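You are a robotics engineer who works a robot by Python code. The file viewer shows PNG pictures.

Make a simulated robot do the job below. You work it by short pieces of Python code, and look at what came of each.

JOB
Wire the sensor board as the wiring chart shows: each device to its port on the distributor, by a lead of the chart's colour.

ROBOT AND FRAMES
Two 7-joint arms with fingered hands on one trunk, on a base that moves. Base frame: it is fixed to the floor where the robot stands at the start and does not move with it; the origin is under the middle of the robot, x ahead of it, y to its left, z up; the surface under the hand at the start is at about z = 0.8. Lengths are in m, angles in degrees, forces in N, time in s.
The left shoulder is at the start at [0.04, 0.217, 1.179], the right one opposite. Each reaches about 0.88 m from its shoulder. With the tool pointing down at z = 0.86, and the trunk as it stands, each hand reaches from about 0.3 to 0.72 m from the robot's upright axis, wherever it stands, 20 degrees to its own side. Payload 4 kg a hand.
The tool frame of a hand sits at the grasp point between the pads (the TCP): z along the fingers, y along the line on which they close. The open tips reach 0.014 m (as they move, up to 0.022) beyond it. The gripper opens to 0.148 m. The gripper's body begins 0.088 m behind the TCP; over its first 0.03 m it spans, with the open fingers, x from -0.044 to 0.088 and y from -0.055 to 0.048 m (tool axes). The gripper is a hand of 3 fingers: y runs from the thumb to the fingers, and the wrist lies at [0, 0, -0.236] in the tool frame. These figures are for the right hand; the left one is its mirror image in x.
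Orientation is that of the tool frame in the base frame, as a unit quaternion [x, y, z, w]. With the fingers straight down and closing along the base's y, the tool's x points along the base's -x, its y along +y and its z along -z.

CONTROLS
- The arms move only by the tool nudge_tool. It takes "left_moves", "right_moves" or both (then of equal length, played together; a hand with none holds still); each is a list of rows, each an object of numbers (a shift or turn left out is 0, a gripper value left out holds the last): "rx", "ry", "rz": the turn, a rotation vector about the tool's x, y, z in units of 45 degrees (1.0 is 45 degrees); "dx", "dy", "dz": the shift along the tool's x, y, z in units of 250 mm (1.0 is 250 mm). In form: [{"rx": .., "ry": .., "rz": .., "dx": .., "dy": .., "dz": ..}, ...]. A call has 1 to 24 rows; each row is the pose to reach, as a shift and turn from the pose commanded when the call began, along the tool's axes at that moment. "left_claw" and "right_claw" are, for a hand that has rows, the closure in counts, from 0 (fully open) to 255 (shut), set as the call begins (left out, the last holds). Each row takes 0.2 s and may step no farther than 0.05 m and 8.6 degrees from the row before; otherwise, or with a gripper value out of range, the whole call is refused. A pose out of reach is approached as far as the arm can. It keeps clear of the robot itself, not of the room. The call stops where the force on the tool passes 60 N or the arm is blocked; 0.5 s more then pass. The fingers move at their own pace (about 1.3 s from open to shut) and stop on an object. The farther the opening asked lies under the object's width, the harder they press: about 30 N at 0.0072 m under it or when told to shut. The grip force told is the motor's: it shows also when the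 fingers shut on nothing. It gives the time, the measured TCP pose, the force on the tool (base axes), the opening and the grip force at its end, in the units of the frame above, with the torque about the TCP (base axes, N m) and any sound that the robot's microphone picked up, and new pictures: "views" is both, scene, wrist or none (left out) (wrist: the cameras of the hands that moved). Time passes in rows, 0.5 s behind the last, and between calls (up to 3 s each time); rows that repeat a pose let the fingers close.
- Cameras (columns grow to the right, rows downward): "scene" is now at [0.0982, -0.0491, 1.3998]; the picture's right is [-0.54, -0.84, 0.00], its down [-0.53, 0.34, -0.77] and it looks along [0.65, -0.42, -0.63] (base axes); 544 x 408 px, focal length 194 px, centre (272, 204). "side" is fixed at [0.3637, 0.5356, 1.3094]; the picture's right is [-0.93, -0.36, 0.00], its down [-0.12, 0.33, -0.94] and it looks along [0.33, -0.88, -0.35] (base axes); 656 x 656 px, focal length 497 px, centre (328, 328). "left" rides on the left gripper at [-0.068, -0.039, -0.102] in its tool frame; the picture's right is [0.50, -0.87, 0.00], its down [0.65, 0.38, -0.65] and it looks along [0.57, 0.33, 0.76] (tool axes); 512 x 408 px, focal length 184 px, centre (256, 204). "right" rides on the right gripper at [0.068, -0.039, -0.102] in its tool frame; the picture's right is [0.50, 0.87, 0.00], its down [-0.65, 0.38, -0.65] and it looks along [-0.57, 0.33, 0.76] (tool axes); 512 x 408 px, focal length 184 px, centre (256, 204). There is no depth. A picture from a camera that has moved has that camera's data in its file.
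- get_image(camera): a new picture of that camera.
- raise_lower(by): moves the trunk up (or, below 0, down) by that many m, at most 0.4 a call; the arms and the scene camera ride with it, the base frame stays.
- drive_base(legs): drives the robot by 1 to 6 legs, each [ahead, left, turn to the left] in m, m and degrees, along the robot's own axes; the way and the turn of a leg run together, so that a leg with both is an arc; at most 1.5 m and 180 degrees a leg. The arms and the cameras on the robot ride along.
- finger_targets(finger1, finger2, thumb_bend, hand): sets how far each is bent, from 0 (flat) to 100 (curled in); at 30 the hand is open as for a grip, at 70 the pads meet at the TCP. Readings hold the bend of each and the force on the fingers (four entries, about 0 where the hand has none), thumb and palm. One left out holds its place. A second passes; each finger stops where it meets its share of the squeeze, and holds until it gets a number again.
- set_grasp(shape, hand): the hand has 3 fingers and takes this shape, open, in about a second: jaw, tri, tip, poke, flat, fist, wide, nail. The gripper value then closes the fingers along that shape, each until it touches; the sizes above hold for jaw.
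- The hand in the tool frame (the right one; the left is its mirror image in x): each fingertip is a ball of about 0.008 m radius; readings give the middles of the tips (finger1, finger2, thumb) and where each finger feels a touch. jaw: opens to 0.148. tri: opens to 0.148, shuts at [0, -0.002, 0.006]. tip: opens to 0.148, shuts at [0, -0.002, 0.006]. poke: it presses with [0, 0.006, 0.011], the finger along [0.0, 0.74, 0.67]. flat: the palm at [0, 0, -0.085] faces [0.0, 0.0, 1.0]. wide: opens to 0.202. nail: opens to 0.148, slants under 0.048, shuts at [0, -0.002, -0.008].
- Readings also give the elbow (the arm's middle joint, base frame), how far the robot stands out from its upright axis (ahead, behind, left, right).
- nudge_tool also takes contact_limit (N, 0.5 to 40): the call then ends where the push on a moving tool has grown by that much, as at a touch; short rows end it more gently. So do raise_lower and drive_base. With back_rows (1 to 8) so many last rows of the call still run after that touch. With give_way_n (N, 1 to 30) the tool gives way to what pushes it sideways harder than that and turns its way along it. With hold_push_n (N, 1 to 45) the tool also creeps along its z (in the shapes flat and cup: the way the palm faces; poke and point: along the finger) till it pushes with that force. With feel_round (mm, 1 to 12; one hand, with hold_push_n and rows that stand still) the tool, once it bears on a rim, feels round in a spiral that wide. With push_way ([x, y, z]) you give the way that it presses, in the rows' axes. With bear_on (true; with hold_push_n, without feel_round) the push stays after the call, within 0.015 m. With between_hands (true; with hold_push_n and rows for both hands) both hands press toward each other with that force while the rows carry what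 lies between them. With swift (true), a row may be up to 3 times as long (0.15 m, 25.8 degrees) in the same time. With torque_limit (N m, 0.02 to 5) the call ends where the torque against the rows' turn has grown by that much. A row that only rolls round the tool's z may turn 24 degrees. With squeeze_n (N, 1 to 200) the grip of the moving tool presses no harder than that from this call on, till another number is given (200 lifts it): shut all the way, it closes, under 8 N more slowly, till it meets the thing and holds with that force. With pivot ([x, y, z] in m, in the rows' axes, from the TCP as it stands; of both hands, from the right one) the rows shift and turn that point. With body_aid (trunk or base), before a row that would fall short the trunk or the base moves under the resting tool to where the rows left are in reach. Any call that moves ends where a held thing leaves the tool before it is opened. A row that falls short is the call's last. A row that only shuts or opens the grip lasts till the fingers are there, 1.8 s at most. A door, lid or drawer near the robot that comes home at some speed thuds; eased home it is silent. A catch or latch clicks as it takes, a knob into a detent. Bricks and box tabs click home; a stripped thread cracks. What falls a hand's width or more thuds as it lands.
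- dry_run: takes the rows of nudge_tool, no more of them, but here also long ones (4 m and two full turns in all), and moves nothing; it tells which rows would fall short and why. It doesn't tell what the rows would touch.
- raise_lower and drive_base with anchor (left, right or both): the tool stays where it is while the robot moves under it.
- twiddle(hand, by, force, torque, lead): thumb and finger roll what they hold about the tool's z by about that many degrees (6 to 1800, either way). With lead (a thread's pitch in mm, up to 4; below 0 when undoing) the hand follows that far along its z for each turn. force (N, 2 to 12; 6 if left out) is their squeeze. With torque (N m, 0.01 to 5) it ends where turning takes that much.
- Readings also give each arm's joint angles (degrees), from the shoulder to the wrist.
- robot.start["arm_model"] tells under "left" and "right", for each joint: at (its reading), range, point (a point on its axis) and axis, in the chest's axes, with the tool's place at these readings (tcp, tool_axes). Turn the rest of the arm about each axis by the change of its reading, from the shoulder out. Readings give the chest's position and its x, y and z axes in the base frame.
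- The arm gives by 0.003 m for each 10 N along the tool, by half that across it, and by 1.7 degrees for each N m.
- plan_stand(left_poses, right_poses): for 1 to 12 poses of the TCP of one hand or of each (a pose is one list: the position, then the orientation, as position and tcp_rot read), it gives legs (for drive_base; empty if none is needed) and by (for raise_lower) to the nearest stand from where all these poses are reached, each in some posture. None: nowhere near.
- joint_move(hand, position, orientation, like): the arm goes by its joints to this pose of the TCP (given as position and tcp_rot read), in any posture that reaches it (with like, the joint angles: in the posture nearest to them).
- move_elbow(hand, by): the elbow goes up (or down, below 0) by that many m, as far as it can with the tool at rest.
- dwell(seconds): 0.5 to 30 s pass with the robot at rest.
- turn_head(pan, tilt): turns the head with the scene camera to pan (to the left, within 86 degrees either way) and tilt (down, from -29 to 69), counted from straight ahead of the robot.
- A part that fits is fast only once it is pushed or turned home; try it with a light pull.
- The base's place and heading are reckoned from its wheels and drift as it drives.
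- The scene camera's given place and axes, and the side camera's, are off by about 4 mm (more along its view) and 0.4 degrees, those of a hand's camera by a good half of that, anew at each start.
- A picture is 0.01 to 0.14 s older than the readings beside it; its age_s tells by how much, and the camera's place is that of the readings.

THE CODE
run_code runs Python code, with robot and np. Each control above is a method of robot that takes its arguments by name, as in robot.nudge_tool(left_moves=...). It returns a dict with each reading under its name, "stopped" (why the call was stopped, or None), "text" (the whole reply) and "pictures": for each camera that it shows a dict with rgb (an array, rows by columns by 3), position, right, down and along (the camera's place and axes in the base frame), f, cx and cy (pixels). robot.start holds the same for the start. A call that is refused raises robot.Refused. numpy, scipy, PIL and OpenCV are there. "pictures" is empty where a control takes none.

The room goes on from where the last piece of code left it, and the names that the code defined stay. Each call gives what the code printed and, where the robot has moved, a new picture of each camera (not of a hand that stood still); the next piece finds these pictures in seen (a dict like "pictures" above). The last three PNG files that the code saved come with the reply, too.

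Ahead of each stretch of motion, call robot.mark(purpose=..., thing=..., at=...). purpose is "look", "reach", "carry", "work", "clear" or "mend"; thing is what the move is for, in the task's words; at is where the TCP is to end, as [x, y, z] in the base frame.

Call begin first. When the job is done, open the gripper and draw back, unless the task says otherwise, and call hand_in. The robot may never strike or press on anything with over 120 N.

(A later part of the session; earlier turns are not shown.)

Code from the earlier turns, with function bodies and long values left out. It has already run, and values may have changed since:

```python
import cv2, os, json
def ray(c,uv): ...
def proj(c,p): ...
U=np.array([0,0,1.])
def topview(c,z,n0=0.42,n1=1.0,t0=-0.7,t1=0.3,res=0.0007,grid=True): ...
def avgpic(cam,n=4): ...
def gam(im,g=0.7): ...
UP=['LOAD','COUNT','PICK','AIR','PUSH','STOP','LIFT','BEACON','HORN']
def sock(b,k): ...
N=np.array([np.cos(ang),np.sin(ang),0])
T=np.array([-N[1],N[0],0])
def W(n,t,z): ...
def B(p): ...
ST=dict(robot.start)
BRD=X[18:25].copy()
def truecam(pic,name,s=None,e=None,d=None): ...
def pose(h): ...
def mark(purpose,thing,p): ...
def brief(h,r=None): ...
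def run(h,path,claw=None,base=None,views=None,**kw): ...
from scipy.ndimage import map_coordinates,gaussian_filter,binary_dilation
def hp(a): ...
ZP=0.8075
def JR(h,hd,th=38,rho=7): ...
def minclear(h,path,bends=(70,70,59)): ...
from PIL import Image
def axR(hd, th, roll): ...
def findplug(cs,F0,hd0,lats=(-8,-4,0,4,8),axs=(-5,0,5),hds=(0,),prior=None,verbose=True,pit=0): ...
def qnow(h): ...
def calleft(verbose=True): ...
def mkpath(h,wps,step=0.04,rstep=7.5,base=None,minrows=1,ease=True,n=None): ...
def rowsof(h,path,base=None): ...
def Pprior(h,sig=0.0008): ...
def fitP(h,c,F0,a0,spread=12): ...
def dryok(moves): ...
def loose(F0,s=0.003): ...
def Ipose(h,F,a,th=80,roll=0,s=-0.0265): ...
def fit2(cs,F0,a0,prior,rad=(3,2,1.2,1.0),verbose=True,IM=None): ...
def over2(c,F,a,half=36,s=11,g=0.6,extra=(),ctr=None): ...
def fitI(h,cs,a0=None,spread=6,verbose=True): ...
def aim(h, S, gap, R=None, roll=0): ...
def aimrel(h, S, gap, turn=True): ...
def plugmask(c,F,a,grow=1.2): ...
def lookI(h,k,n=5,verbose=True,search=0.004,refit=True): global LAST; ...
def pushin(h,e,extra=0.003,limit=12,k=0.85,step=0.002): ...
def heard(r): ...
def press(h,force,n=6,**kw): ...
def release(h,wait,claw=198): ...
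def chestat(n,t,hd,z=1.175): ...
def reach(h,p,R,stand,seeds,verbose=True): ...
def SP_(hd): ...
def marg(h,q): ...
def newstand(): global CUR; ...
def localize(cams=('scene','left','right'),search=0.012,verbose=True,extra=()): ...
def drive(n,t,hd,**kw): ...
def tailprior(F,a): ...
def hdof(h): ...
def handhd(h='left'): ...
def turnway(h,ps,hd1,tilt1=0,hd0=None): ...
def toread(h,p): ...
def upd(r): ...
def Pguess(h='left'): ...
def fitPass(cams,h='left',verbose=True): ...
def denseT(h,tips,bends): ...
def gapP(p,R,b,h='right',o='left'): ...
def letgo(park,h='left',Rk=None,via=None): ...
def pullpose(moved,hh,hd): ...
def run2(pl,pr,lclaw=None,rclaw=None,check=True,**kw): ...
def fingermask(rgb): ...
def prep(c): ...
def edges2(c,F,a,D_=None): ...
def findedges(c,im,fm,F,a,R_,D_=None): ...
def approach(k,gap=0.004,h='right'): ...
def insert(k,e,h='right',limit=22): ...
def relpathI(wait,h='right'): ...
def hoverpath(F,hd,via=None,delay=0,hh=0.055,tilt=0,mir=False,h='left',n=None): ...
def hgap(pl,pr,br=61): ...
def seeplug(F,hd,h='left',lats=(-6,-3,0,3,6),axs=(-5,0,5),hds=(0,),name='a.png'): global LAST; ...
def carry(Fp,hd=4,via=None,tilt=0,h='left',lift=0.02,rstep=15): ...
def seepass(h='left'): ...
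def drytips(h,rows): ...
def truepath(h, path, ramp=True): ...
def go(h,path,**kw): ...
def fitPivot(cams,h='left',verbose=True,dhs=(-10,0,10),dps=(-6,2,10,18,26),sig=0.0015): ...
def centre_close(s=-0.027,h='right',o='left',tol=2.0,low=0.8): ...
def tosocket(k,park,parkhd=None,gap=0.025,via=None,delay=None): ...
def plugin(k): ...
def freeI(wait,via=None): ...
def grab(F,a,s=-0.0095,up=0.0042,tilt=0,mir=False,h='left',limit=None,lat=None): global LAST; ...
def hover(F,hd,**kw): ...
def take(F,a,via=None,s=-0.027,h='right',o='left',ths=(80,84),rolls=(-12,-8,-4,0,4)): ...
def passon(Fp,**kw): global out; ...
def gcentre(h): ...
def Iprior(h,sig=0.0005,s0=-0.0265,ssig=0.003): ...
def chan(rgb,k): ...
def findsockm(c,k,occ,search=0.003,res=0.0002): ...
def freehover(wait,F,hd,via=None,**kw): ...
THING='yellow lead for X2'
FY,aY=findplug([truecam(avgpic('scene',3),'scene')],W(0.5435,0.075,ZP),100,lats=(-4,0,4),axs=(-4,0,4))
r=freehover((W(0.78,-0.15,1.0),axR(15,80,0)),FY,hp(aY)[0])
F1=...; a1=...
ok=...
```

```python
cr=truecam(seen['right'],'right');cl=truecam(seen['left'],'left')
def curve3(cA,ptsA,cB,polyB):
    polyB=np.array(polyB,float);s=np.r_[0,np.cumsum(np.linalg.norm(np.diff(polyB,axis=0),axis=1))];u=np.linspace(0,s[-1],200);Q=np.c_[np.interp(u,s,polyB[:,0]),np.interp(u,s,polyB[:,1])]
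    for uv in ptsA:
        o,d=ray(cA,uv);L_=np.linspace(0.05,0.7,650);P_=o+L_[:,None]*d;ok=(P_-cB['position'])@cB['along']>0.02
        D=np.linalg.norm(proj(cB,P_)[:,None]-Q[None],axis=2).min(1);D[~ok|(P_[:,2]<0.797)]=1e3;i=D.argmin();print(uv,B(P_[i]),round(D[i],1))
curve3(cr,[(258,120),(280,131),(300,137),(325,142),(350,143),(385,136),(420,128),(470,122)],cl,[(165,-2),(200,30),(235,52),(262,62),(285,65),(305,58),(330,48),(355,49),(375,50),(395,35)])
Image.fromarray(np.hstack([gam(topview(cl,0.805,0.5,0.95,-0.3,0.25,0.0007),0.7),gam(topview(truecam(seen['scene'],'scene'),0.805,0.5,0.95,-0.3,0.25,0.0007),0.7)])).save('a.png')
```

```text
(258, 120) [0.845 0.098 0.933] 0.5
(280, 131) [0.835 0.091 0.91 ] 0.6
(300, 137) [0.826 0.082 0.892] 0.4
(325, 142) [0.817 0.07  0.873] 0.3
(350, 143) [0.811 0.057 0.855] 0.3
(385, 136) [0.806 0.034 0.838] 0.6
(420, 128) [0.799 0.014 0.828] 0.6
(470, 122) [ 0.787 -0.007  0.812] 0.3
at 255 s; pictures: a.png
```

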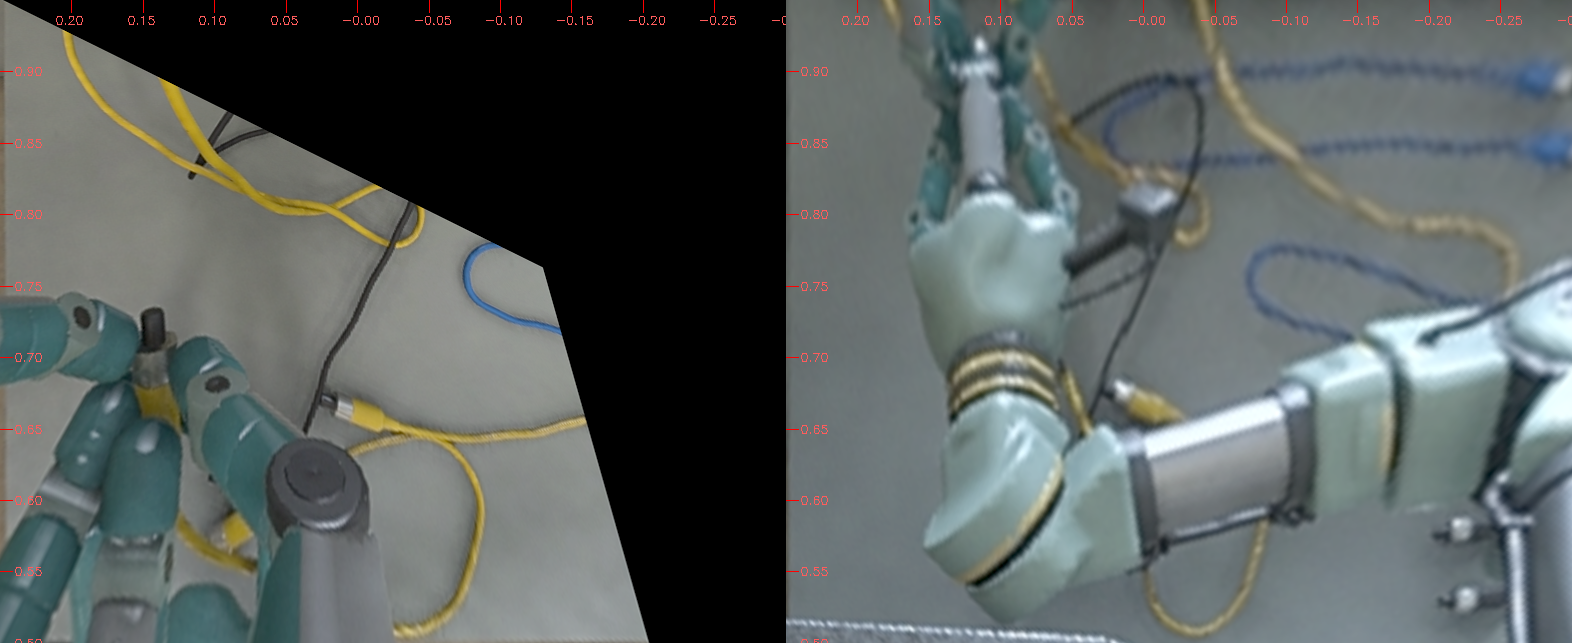

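```python
p,R=pose('right')
e=tosocket('X2',W(0.72,0.20,1.09),parkhd=25,via=[(W(0.772,0.122,0.885),axR(2,82,0)),(W(0.82,0.122,0.868),axR(0,82,0))])
```

```text
t 257.9 stop: stopped in row 3 (left hand): the held thing left the tool; the commanded pose is now the measured one | left B [0.771 0.118 0.944] F [-0.   1.4 -1.1] Tq [-0.    0.01 -0.01] w 0.024 gf 0.1 bend [70.0, 69.0, 57.0] ff [0.1, 0.0, 0.0, 0.0, 0.1, 0.1]
   tips [[-0.0089, 0.004, 0.0046], [0.0093, 0.0045, 0.0056], [-0.0005, -0.034, 0.0073]] q [105.2, 6.3, -111.3, 72.1, -96.5, 91.3, -49.6]
fit F [775.7 109.4 928.3] hd 4.3 pit -0.2 score 28.6/72 sd [0.7 0.2 0.3] [0.5 0.5] prior [-1.5 -1.6  0.7]
  in tool: F [-0.4 -1.1 30.2] a [-0.    -0.065  0.998] tip [-0.5 -1.7 39.8]
cmd corr [-1.7  1.8 -0. ]
delay 2 gap 14 {'dist': 50.8, 'dev': 87.8, 'plate': 86.8, 'table': 22.1}
t 261.0 stop: None | left B [0.718 0.201 1.09 ] F [0.1 0.1 0.4] Tq [ 0.05  0.02 -0.03] w 0.0226 gf 0.0 bend [70.0, 69.0, 57.0] ff [0.0, 0.0, 0.1, 0.1, 0.0, 0.1]
   tips [[-0.0089, 0.004, 0.0046], [0.0087, 0.0052, 0.0062], [-0.0002, -0.0319, 0.0063]] q [122.9, 20.0, -108.8, 87.6, -91.8, 103.5, -33.2]
t 261.0 stop: None | right B [0.894 0.108 0.862] F [-0.2  0.4 -0.3] Tq [-0.01  0.02  0.04] w 0.0121 gf 24.6 bend [69.0, 68.0, 67.0] ff [23.2, 23.0, 0.0, 0.0, 23.2, 0.1]
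   tips [[0.0094, 0.0054, 0.0051], [-0.011, 0.0074, 0.0047], [-0.0001, -0.0116, 0.0044]] q [70.2, 8.8, -112.9, 81.7, 8.1, -93.5, -38.7]
fit F [923.4 108.2 861.8] hd -0.7 pit -0.2 score 23.8/72 sd [0.7 0.3 0.3] [0.6 0.5] prior [-1.2 -1.8  0.7]
  in tool: F [-0.4 -1.  30.2] a [ 0.008 -0.062  0.998] tip [-0.3 -1.5 39.8]
anchor X2(0.94 0.0 0.2) shift [-0.1 -0.  -0.2]
tip-socket [-25.9  -0.1   0.8] hd,pit [-0.7 -0.2]
at 261 s; pictures: scene, right, left, side, c.png, b.png
```

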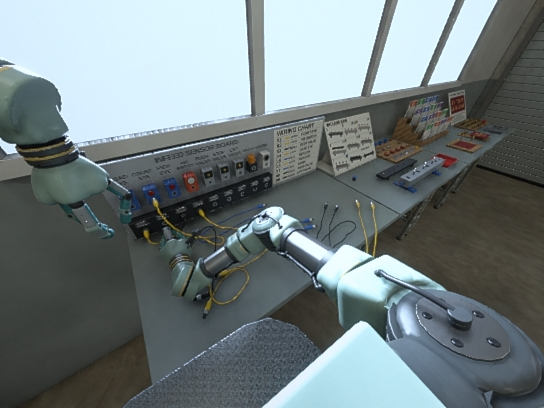

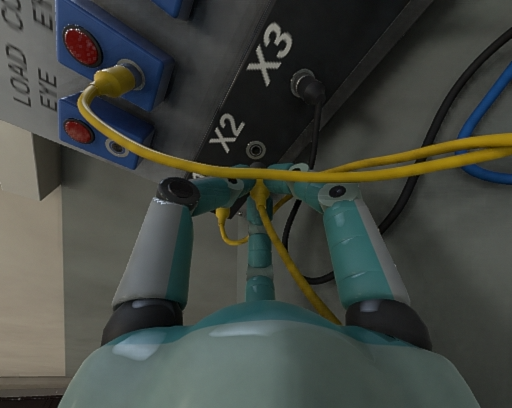

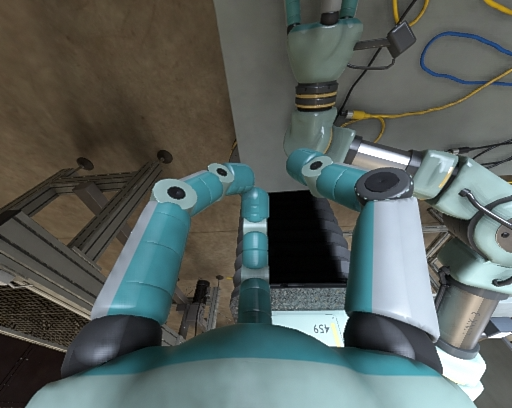

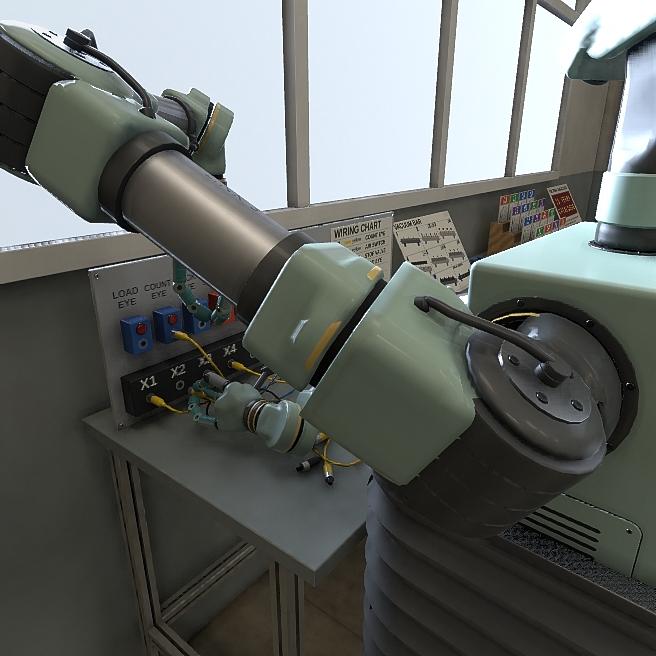

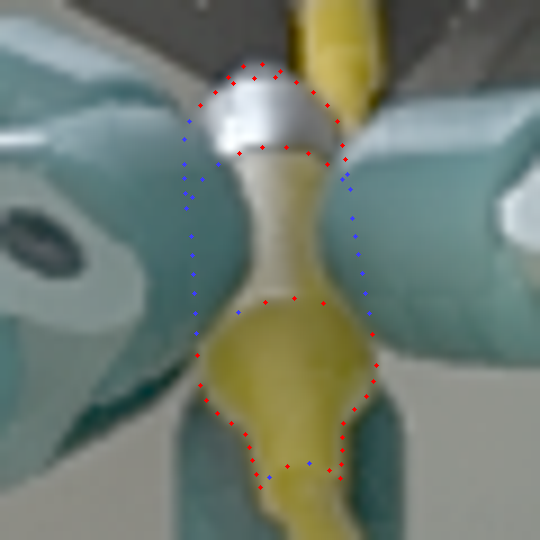

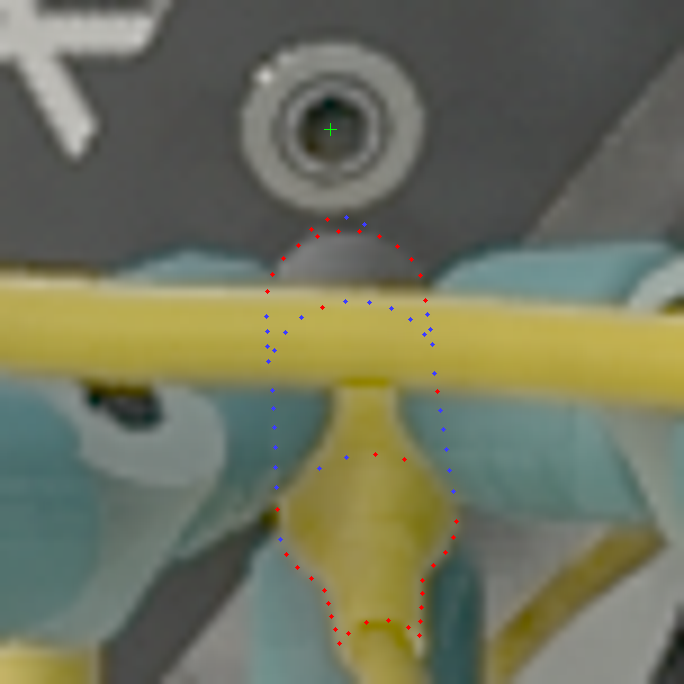

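```python
ok=plugin('X2');print(ok)
```

```text
t 262.9 stop: None | right B [0.915 0.109 0.861] F [-1.6  0.   0.7] Tq [0.02 0.02 0.03] w 0.0122 gf 24.9 bend [69.0, 68.0, 67.0] ff [22.9, 22.9, 0.0, 0.0, 23.0, 0.0]
   tips [[0.0094, 0.0054, 0.0051], [-0.011, 0.0074, 0.0047], [-0.0001, -0.0116, 0.0044]] q [71.2, 7.3, -114.2, 76.1, 6.4, -87.8, -38.7]
anchor X2(0.84 0.4 -0.6) LOAD(0.90 1.2 -0.4) shift [ 0.3 -0.3  0.5]
tip-socket [-3.9 -0.3 -0.1] hd,pit [-0.1  0.1]
t 265.1 stop: None | right B [0.931 0.109 0.862] F [-20.8  -2.9   1.6] Tq [ 0.01 -0.03 -0.02] w 0.0132 gf 24.8 bend [69.0, 68.0, 67.0] ff [27.6, 26.1, 0.0, 0.1, 28.1, 0.0]
   tips [[0.0093, 0.0063, 0.0034], [-0.011, 0.0074, 0.0047], [-0.0001, -0.0112, 0.0038]] q [71.6, 5.7, -115.0, 70.8, 5.0, -82.6, -38.6]
['heard: snap']
anchor X2(0.74 0.0 0.6) LOAD(0.87 0.8 -0.6) shift [-1.  -0.5 -0.2]
tip-socket [ 9.9  0.9 -0.4] hd,pit [0.3 0.1]
True
at 265 s; pictures: scene, right, side, a.png, b.png
```

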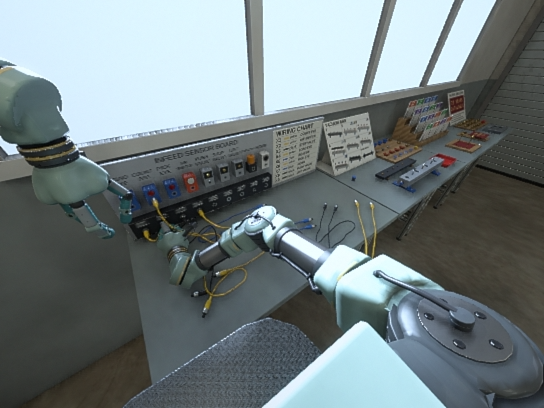

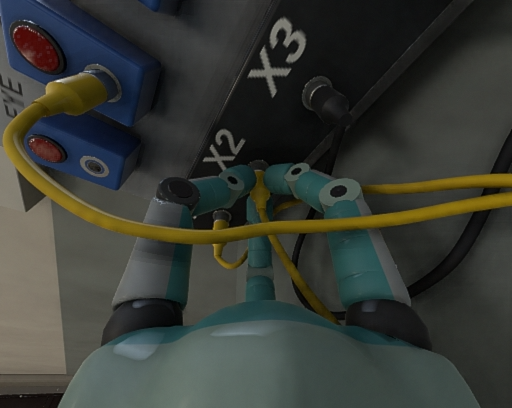

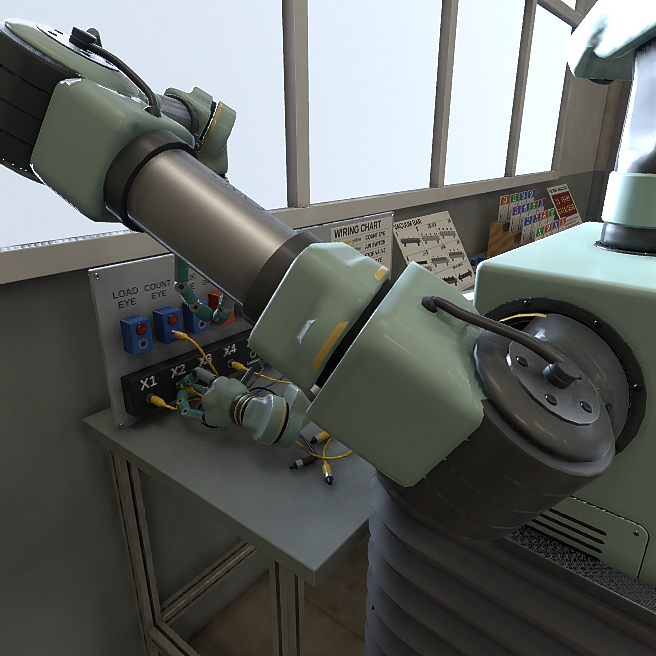

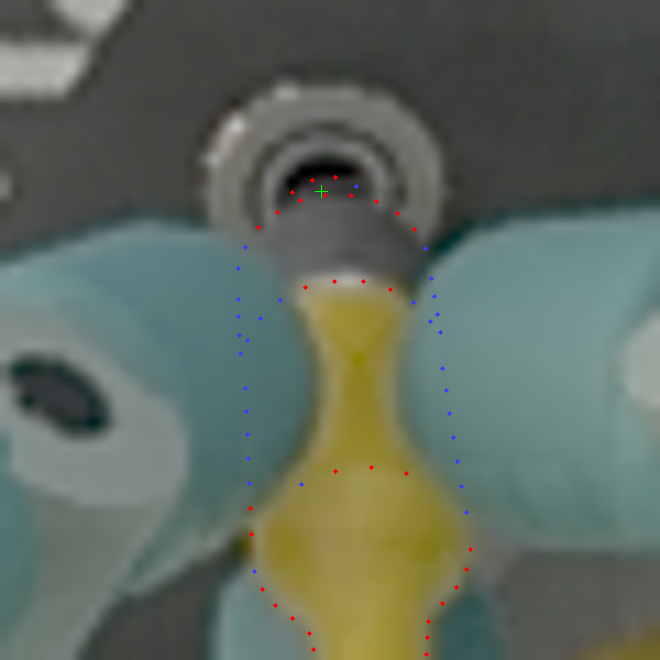

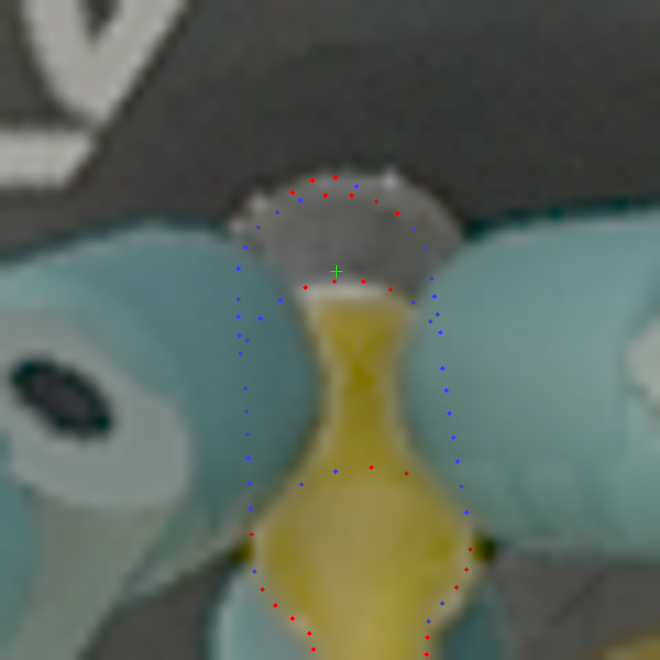

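```python
def freeI(wait,via=None,low=False):
    p,R=pose('right');mark('clear',THING,wait[0])
    w=[(p-0.034*N+0.002*U,R,0.012)]+([(p-0.10*N+0.008*T+0.008*U,R,0.03),(p-0.16*N+0.01*T+0.03*U,R,0.04)] if low else [(p-0.08*N+0.035*U,R,0.03)])
    path=[(p-0.007*N,R)]+mkpath('right',w+(via or [])+[wait],step=0.046,base=(p-0.007*N,R))
    g=hgap([pose('left')],path)
    if g<12:print('hand gap',g,'NOT RUN');return None
    r=go('right',path,claw=198)
    if r:print('hand gap',g,heard(r))
    return r
r=freeI((W(0.78,-0.17,1.0),axR(15,80,0)),via=[(W(0.745,0.03,0.96),axR(10,80,0))],low=True)
def tops(cams=('scene','left'),n0=0.48,n1=0.96,t0=-0.3,t1=0.26,res=0.0007,name='a.png'):
    Image.fromarray(np.hstack([gam(topview(truecam(avgpic(c,3),c),0.806,n0,n1,t0,t1,res),0.7) for c in cams])).save(name)
tops()
```

```text
cmd corr [-8.1  0.4  0.2]
t 269.2 stop: None | right B [ 0.778 -0.171  1.   ] F [-0.3  0.5 -0.9] Tq [-0.01 -0.03  0.01] w 0.033 gf 0.0 bend [61.0, 61.0, 61.0] ff [0.0, 0.1, 0.1, 0.0, 0.0, 0.0]
   tips [[0.0203, 0.0121, 0.0056], [-0.0216, 0.0116, 0.0065], [0.0003, -0.024, 0.0064]] q [93.4, 70.0, -117.7, 123.6, -12.7, -44.1, -57.1]
hand gap 112 []
at 269 s; pictures: scene, right, side, a.png
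```

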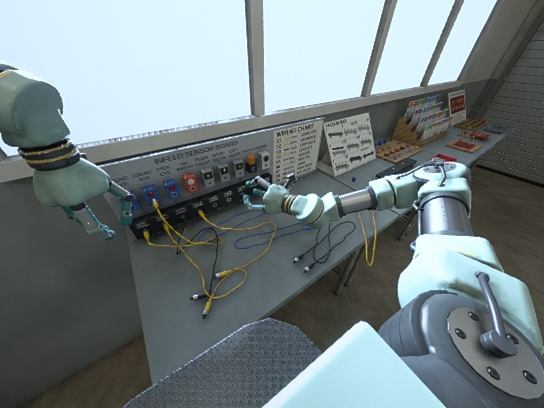

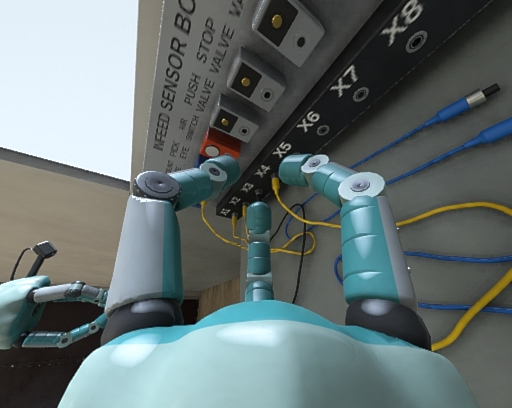

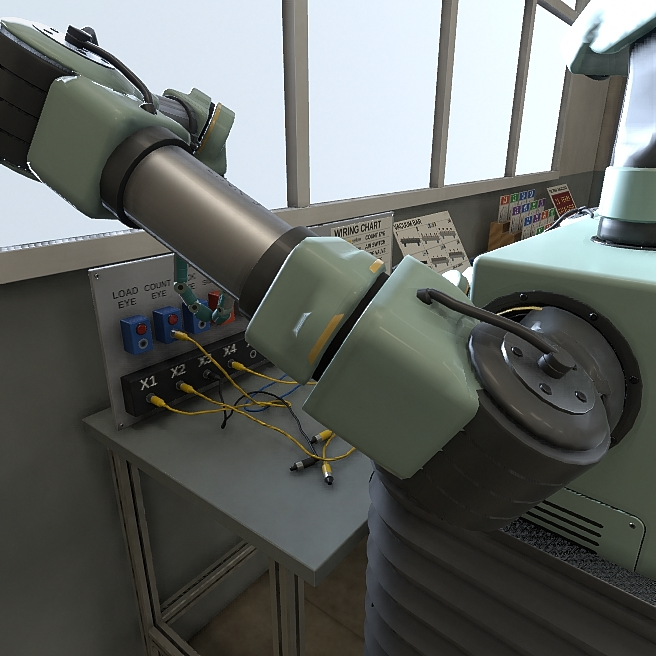

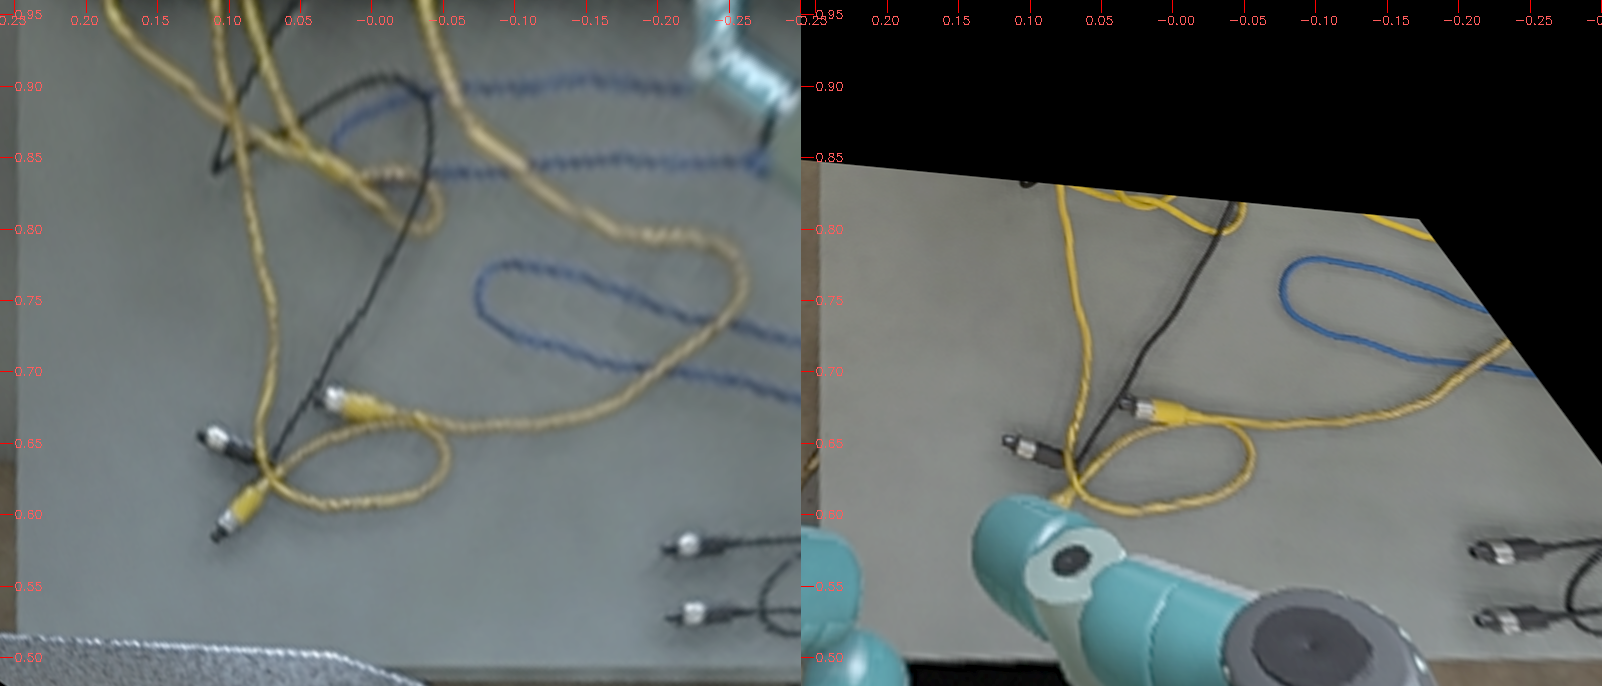

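```python
THING='yellow lead for AIR SWITCH'
cs=truecam(avgpic('side',3),'side');cc=truecam(avgpic('scene',3),'scene')
FY,aY=findplug([cs,cc],W(0.59,0.104,ZP),142,lats=(-6,0,6),axs=(-6,0,6))
r=hover(FY,hp(aY)[0])
if r:F1,a1=seeplug(FY,hp(aY)[0],lats=(-3,0,3),axs=(-3,0,3))
```

```text
fit F [0.588 0.105 0.808] hd 138.2 pit -0.5 k 0.89 score 65.4/98 sd [0.4 0.4 0.5] [0.7 1. ] prior [ 0.3 -0.4 -0.4]
rows 8 hand gap 201 {'dist': 283.0, 'dev': 213.5, 'plate': 203.3, 'table': 65.2}
cmd corr [-1.  -0.2 -0.9]
t 272.1 stop: None | left B [0.587 0.088 0.87 ] F [-0.7  0.4  0.2] Tq [0.01 0.03 0.01] w 0.0226 gf 0.0 bend [70.0, 69.0, 57.0] ff [0.0, 0.0, 0.0, 0.0, 0.1, 0.0]
   tips [[-0.0082, 0.0041, 0.005], [0.0087, 0.0052, 0.0062], [-0.0002, -0.0319, 0.0063]] q [96.2, 7.4, -105.7, 111.1, -115.6, 87.8, 128.6]
fit F [586.2 103.  807.9] hd 137.1 pit -0.8 score 53.9/68 sd [0.1 0.3 0.7] [0.3 0.9] prior [ 0.5 -0.7]
at 272 s; pictures: scene, left, side, a.png
```

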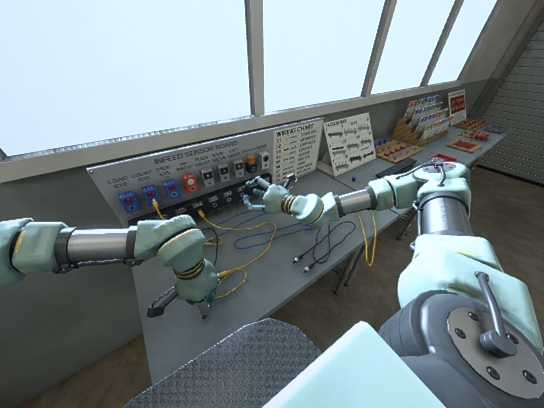

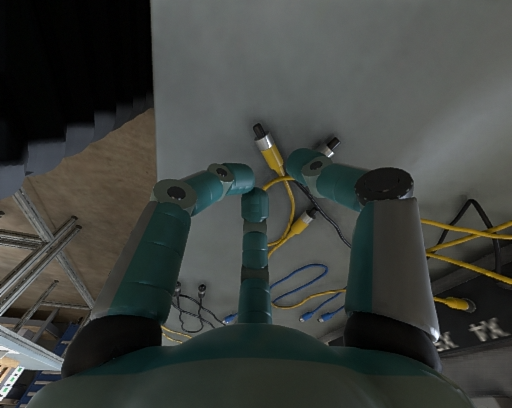

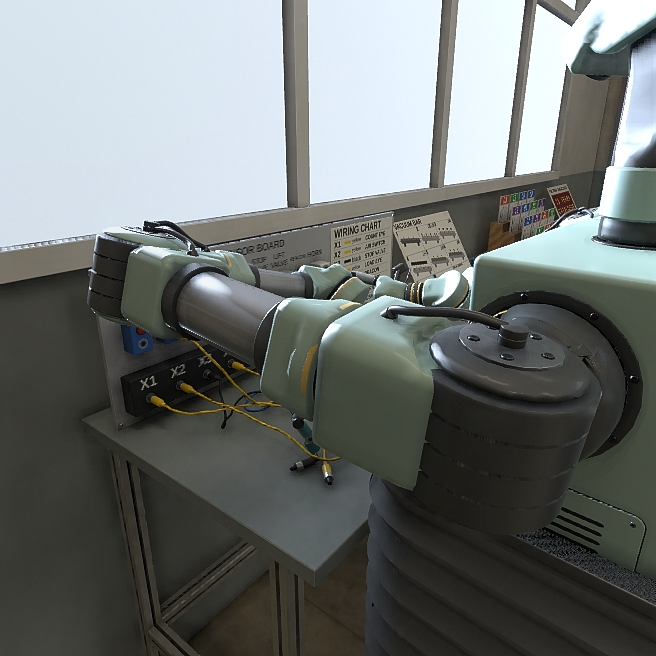

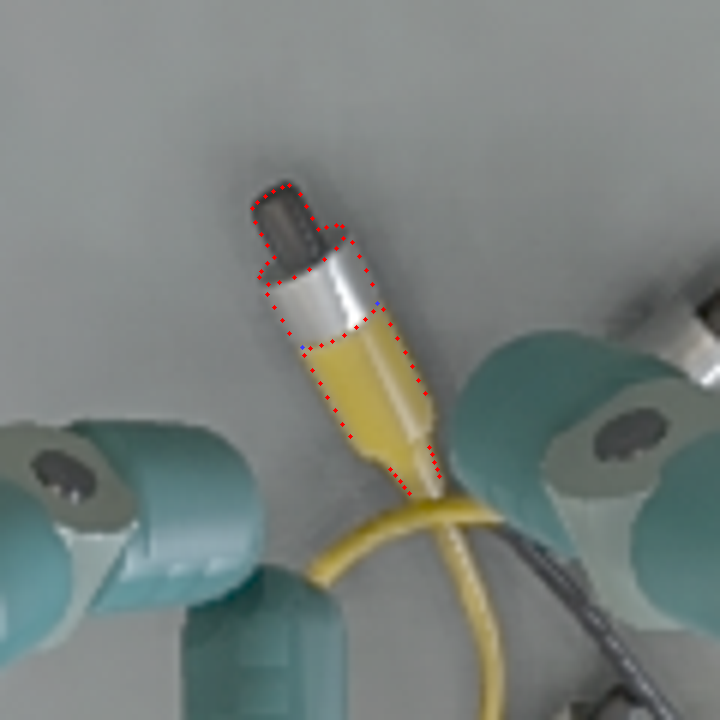

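```python
def carry(Fp,hd=4,via=None,tilt=0,h='left',lift=0.02,rstep=15,slide=0):
    p0,R0=pose(h);Rp=JR(h,hd,tilt,0);pp=Fp-Rp@np.array([-0.008,-0.006,0.0095]);hd0=handhd(h);p1=p0+lift*U;pre=[]
    if slide:pre=[(p0+0.005*U-0.3*slide*R0[:,0],R0,0.009)];p1=p1-slide*R0[:,0]
    ps=(via or [p1+(pp-p1)*[0.25,0.25,0.55],p1+(pp-p1)*[0.65,0.65,0.9]])+[pp]
    s=np.r_[0,np.cumsum(np.linalg.norm(np.diff(np.array([p1]+ps),axis=0),axis=1))];s=s[1:]/s[-1]
    w=pre+[(p1,R0,0.016 if slide else 0.009)]+[(p,JR(h,hd0+(hd-hd0)*u,tilt*u,0)) for p,u in zip(ps,s)];sw=abs(hd-hd0)>75
    path=mkpath(h,w,step=0.035,rstep=rstep if sw else 7.8);g=hgap(path,[pose('right')]);print('rows',len(path),'hand gap',g,minclear(h,path))
    if g<15:print('too near');return None
    mark('carry',THING,pp);r=go(h,path,**({'swift':True} if sw else {}))
    if r is None or r['stopped']:return None
    print(ST.get(h+'_touch'),heard(r));return seepass()
ok=grab(F1,a1);print('grab',ok)
if ok:out=carry(W(0.765,0.035,0.965),slide=0.04,via=[W(0.575,0.10,0.905),W(0.67,0.06,0.96)])
```

```text
cmd corr [ 0.3 -0.3 -0.6]
t 273.4 stop: None | left B [0.586 0.086 0.817] F [-0.1  0.2 -0.1] Tq [0.02 0.03 0.  ] w 0.0226 gf 0.0 bend [70.0, 69.0, 57.0] ff [0.1, 0.1, 0.0, 0.1, 0.0, 0.1]
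   tips [[-0.0082, 0.0041, 0.005], [0.0087, 0.0052, 0.0062], [-0.0002, -0.0319, 0.0063]] q [90.5, 6.2, -109.6, 108.9, -120.8, 84.6, 129.5]
t 274.7 stop: None | left B [0.586 0.086 0.817] F [0.3 1.6 3.7] Tq [ 0.09 -0.06  0.02] w 0.0139 gf 5.4 bend [69.0, 69.0, 66.0] ff [2.1, 1.4, 0.0, 0.1, 7.7, 0.0]
   tips [[-0.0089, 0.0055, 0.0062], [0.0082, 0.006, 0.0051], [-0.0001, -0.021, 0.0093]] q [90.6, 6.1, -109.6, 108.8, -120.8, 84.7, 129.5]
[[-0.0097, -0.0003, 0.0073], [0.008, -0.0006, 0.0084], [0.0003, -0.0189, 0.0126]]
grab False
at 275 s; pictures: scene, left, side, b.png
```

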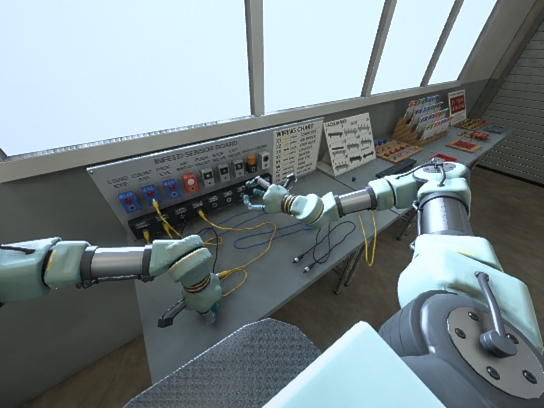

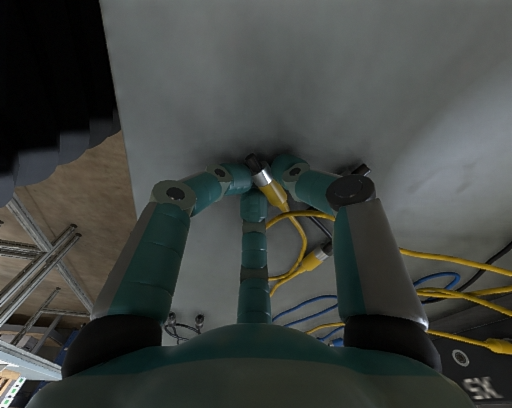

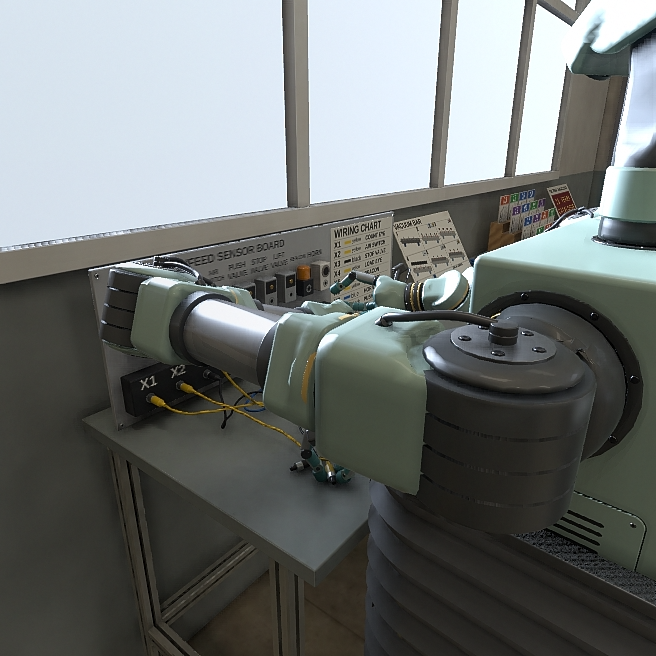

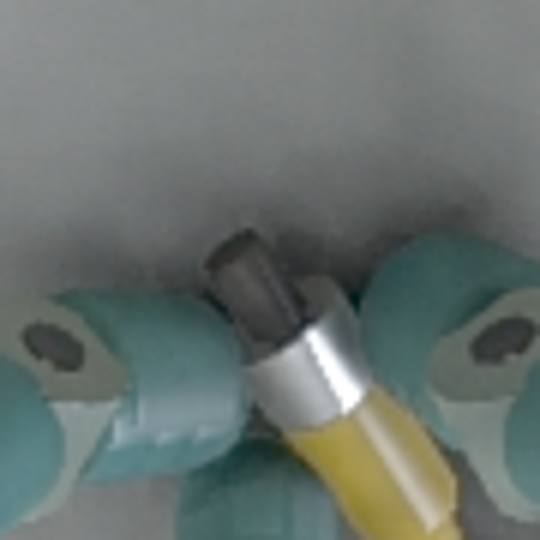

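```python
def firm(h='left',dz=0.004):
    p0,R0=pose(h);r=run(h,[(p0+dz*U,R0)]);ff=ST[h+'_finger forces']
    if ff[0]+ff[1]<5.5 or min(ff[:2])<0.8:
        upd(robot.finger_targets(thumb_bend=68,hand=h));brief(h);ff=ST[h+'_finger forces']
    print(ST.get(h+'_touch'));return ff[0]+ff[1]>4.5 and min(ff[:2])>0.5
ok=firm();print(ok)
if ok:out=carry(W(0.765,0.035,0.965),slide=0.04,lift=0.016,via=[W(0.575,0.10,0.905),W(0.67,0.06,0.96)])
```

```text
t 275.5 stop: None | left B [0.584 0.088 0.821] F [ 0.2 -0.4 -0.3] Tq [-0.04 -0.   -0.02] w 0.0122 gf 8.3 bend [68.0, 68.0, 66.0] ff [4.8, 2.9, 0.0, 0.0, 8.2, 0.0]
   tips [[-0.0094, 0.0072, 0.0072], [0.0092, 0.0069, 0.0066], [0.0, -0.0188, 0.0078]] q [90.8, 6.3, -109.4, 109.2, -120.6, 84.8, 129.4]
[[-0.0092, 0.0011, 0.009], [0.0091, 0.0011, 0.0095], [-0.0007, -0.0138, 0.0088]]
True
rows 14 hand gap 110 {'dist': 184.9, 'dev': 116.0, 'plate': 143.4, 'table': 17.5}
cmd corr [-0.3  1.3  0.6]
t 279.0 stop: None | left B [0.757 0.041 0.975] F [-0.6 -0.3 -1.4] Tq [ 0.03 -0.01 -0.02] w 0.0118 gf 7.1 bend [68.0, 68.0, 66.0] ff [4.5, 2.7, 0.0, 0.0, 7.4, 0.0]
   tips [[-0.0094, 0.0072, 0.0072], [0.0092, 0.0069, 0.0066], [0.0, -0.0188, 0.0078]] q [107.6, -5.2, -111.9, 61.1, -91.2, 94.5, -51.2]
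[[-0.0095, 0.0015, 0.0088], [0.0087, 0.0008, 0.0086], [-0.0006, -0.0128, 0.009]] []
fit F [768.3  33.8 965.4] hd 2.4 pit 7.1 score 26.5/68 sd [0.6 0.5 1.1] [0.5 1.3] prior [-0.3 -0.4  1.2 -0.9]
[[-1.2, 13.4, 2.4], [-19.6, 12.6, 5.3], [-9.9, -12.8, 2.9]]
at 279 s; pictures: scene, left, side, c.png
```

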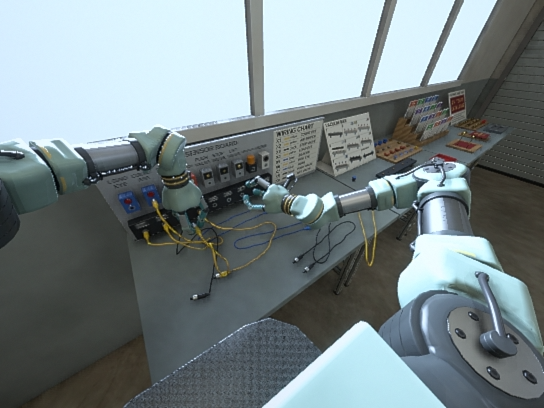

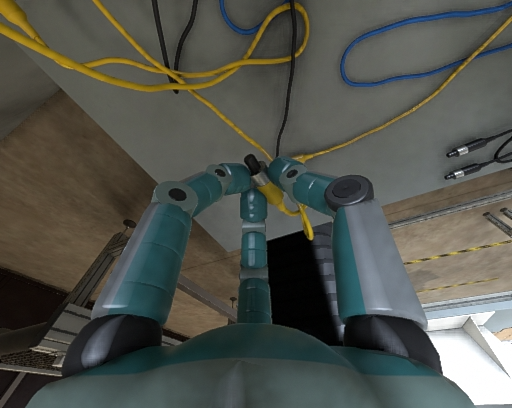

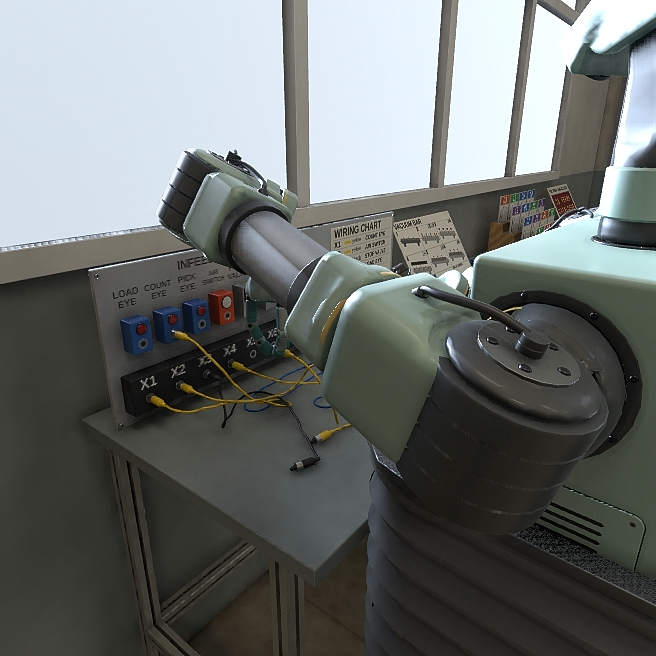

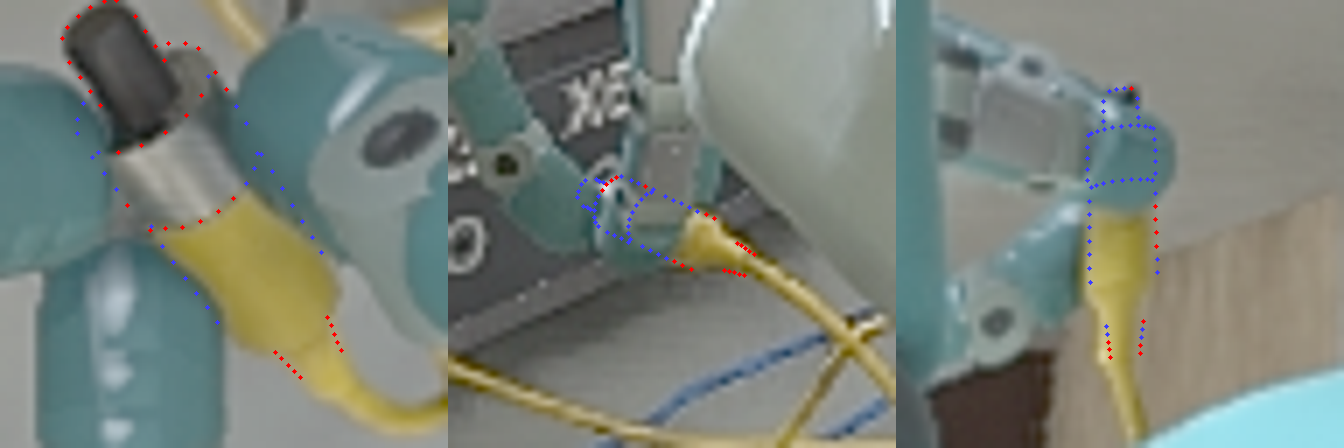

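```python
cr=truecam(avgpic('right',2),'right');cl=truecam(avgpic('left',2),'left');cs=truecam(avgpic('side',2),'side');cc=truecam(avgpic('scene',2),'scene')
def zoom(c,p,half,s,g=0.6):
    u=proj(c,p);x0,y0=int(u[0]-half),int(u[1]-half)
    return np.array(Image.fromarray(gam(c['rgb'],g)).crop((x0,y0,x0+2*half,y0+2*half)).resize((2*half*s,2*half*s),Image.BICUBIC))
pc=W(0.69,0.03,0.90)
Image.fromarray(np.hstack([zoom(cr,pc,90,3),zoom(cl,pc,54,5),zoom(cs,pc,54,5)])).save('a.png')
```

```text
at 279 s; pictures: a.png
```

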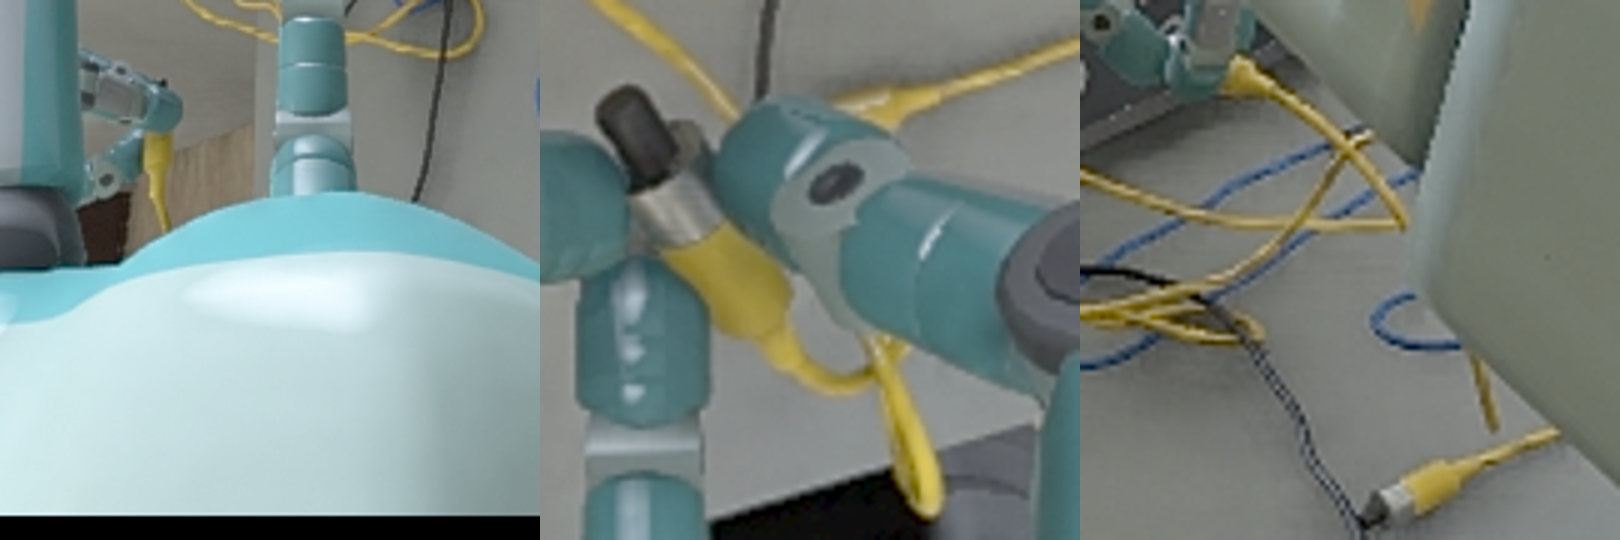

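```python
out=seepass();ok=take(*out);print('take',ok)
if ok:e=tosocket('AIR',W(0.70,0.14,1.15),parkhd=25)
```

```text
fit F [768.5  33.5 965.5] hd 2.2 pit 7.9 score 25.3/68 sd [0.6 0.5 1.1] [0.6 1.4] prior [-0.3 -0.4  1.2 -1. ]
[[-1.3, 13.5, 2.3], [-19.7, 12.6, 5.4], [-9.9, -12.8, 2.9]]
th,roll (84, 4) rows 10 gap 1.8 (np.float64(-0.9), 41, 64)
cmd corr [-1.3 -1.8 -1. ]
t 282.5 stop: None | right B [0.735 0.033 0.96 ] F [0.2 0.7 0.4] Tq [-0.01 -0.01 -0.01] w 0.0328 gf 0.0 bend [61.0, 61.0, 61.0] ff [0.0, 0.0, 0.1, 0.0, 0.0, 0.0]
   tips [[0.0203, 0.0121, 0.0056], [-0.0216, 0.0116, 0.0065], [0.0003, -0.024, 0.0064]] q [62.9, 30.3, -104.3, 128.3, 2.8, -121.4, -47.0]
fit F [767.2  32.2 964.2] hd 2.0 pit 5.2 score 31.1/72 sd [1.2 0.4 0.3] [0.9 0.5] prior [ 0.1  0.7  1.3 -0.9]
[[-25.5, -20.5, -12.5], [-24.9, 21.3, -15.0], [-23.8, 2.0, 22.1]] mean [-24.7   0.9  -1. ]
t 284.2 stop: None | right B [0.735 0.033 0.96 ] F [0.  0.3 1.3] Tq [ 0.01 -0.02  0.01] w 0.0102 gf 17.8 bend [68.0, 67.0, 67.0] ff [15.6, 16.2, 0.0, 0.1, 17.4, 0.0]
   tips [[0.0101, 0.0066, 0.0059], [-0.0108, 0.0073, 0.0064], [0.0001, -0.0133, 0.0058]] q [63.0, 30.3, -104.3, 128.3, 2.9, -121.4, -46.9]
[[0.0054, 0.0037, 0.0047], [-0.0066, 0.0039, 0.0064], [-0.0001, -0.0084, 0.0053]]
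t 284.2 stop: None | left B [0.757 0.04  0.974] F [-0.6 -0.3 -1.6] Tq [ 0.03  0.01 -0.01] w 0.0117 gf 7.3 bend [68.0, 68.0, 66.0] ff [4.4, 3.6, 0.0, 0.0, 7.2, 0.1]
   tips [[-0.0088, 0.0054, 0.0068], [0.0092, 0.0069, 0.0066], [0.0, -0.0188, 0.0078]] q [107.9, -5.5, -111.9, 60.9, -91.2, 94.7, -51.1]
tip radii [12.1 13.  13.3]
take True
t 286.6 stop: stopped in row 3 (left hand): the held thing left the tool; the commanded pose is now the measured one | left B [0.763 0.042 0.984] F [ 0.3 -0.1  0.6] Tq [-0.02 -0.03 -0.02] w 0.0243 gf 0.1 bend [69.0, 69.0, 57.0] ff [0.1, 0.0, 0.0, 0.0, 0.0, 0.0]
   tips [[-0.0095, 0.005, 0.0058], [0.0082, 0.0053, 0.0068], [-0.0007, -0.0329, 0.0052]] q [108.6, -5.9, -112.0, 58.9, -90.7, 96.1, -53.3]
fit F [767.8  32.  962.4] hd 0.7 pit 6.5 score 31.1/72 sd [0.7 0.2 0.3] [0.5 0.4] prior [-0.7 -0.8  0.3]
  in tool: F [ 1.1 -1.1 31.3] a [ 0.032 -0.052  0.998] tip [ 1.4 -1.6 40.9]
cmd corr [ 0.1  0.9 -0.4]
delay 3 gap 34 {'dist': 74.4, 'dev': 46.2, 'plate': 86.2, 'table': 96.4}
t 289.1 stop: None | left B [0.698 0.14  1.148] F [ 0.2  0.1 -1.1] Tq [-0.05  0.02 -0.02] w 0.0237 gf 0.1 bend [69.0, 69.0, 57.0] ff [0.0, 0.0, 0.1, 0.0, 0.0, 0.0]
   tips [[-0.0095, 0.005, 0.0058], [0.0082, 0.0053, 0.0068], [-0.0001, -0.0324, 0.0059]] q [128.7, 10.8, -108.3, 79.6, -85.9, 107.7, -34.2]
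t 289.1 stop: None | right B [ 0.893 -0.026  0.97 ] F [ 1.3  0.3 -0.9] Tq [-0.01 -0.    0.  ] w 0.0102 gf 17.8 bend [68.0, 68.0, 67.0] ff [17.1, 19.0, 0.0, 0.0, 16.3, 0.1]
   tips [[0.0103, 0.0064, 0.0053], [-0.0098, 0.0078, 0.0058], [0.0001, -0.0118, 0.0053]] q [80.4, 32.8, -108.4, 103.7, 5.0, -83.4, -48.7]
fit F [923.9 -23.8 970.5] hd 0.8 pit -0.0 score 30.2/72 sd [0.7 0.2 0.3] [0.5 0.4] prior [-0.9 -1.8  0.4]
  in tool: F [ 0.9 -0.6 31.1] a [ 0.02  -0.05   0.999] tip [ 1.1 -1.1 40.6]
anchor X5(0.96 0.6 -1.4) X6(0.96 0.4 -1.4) AIR(0.92 0.8 -0.6) PUSH(0.98 0.6 -0.8) shift [ 0.6 -0.6  0.4]
tip-socket [-24.9  -0.9   0.7] hd,pit [ 0.8 -0. ]
at 289 s; pictures: scene, right, left, side, a.png, c.png, b.png
```

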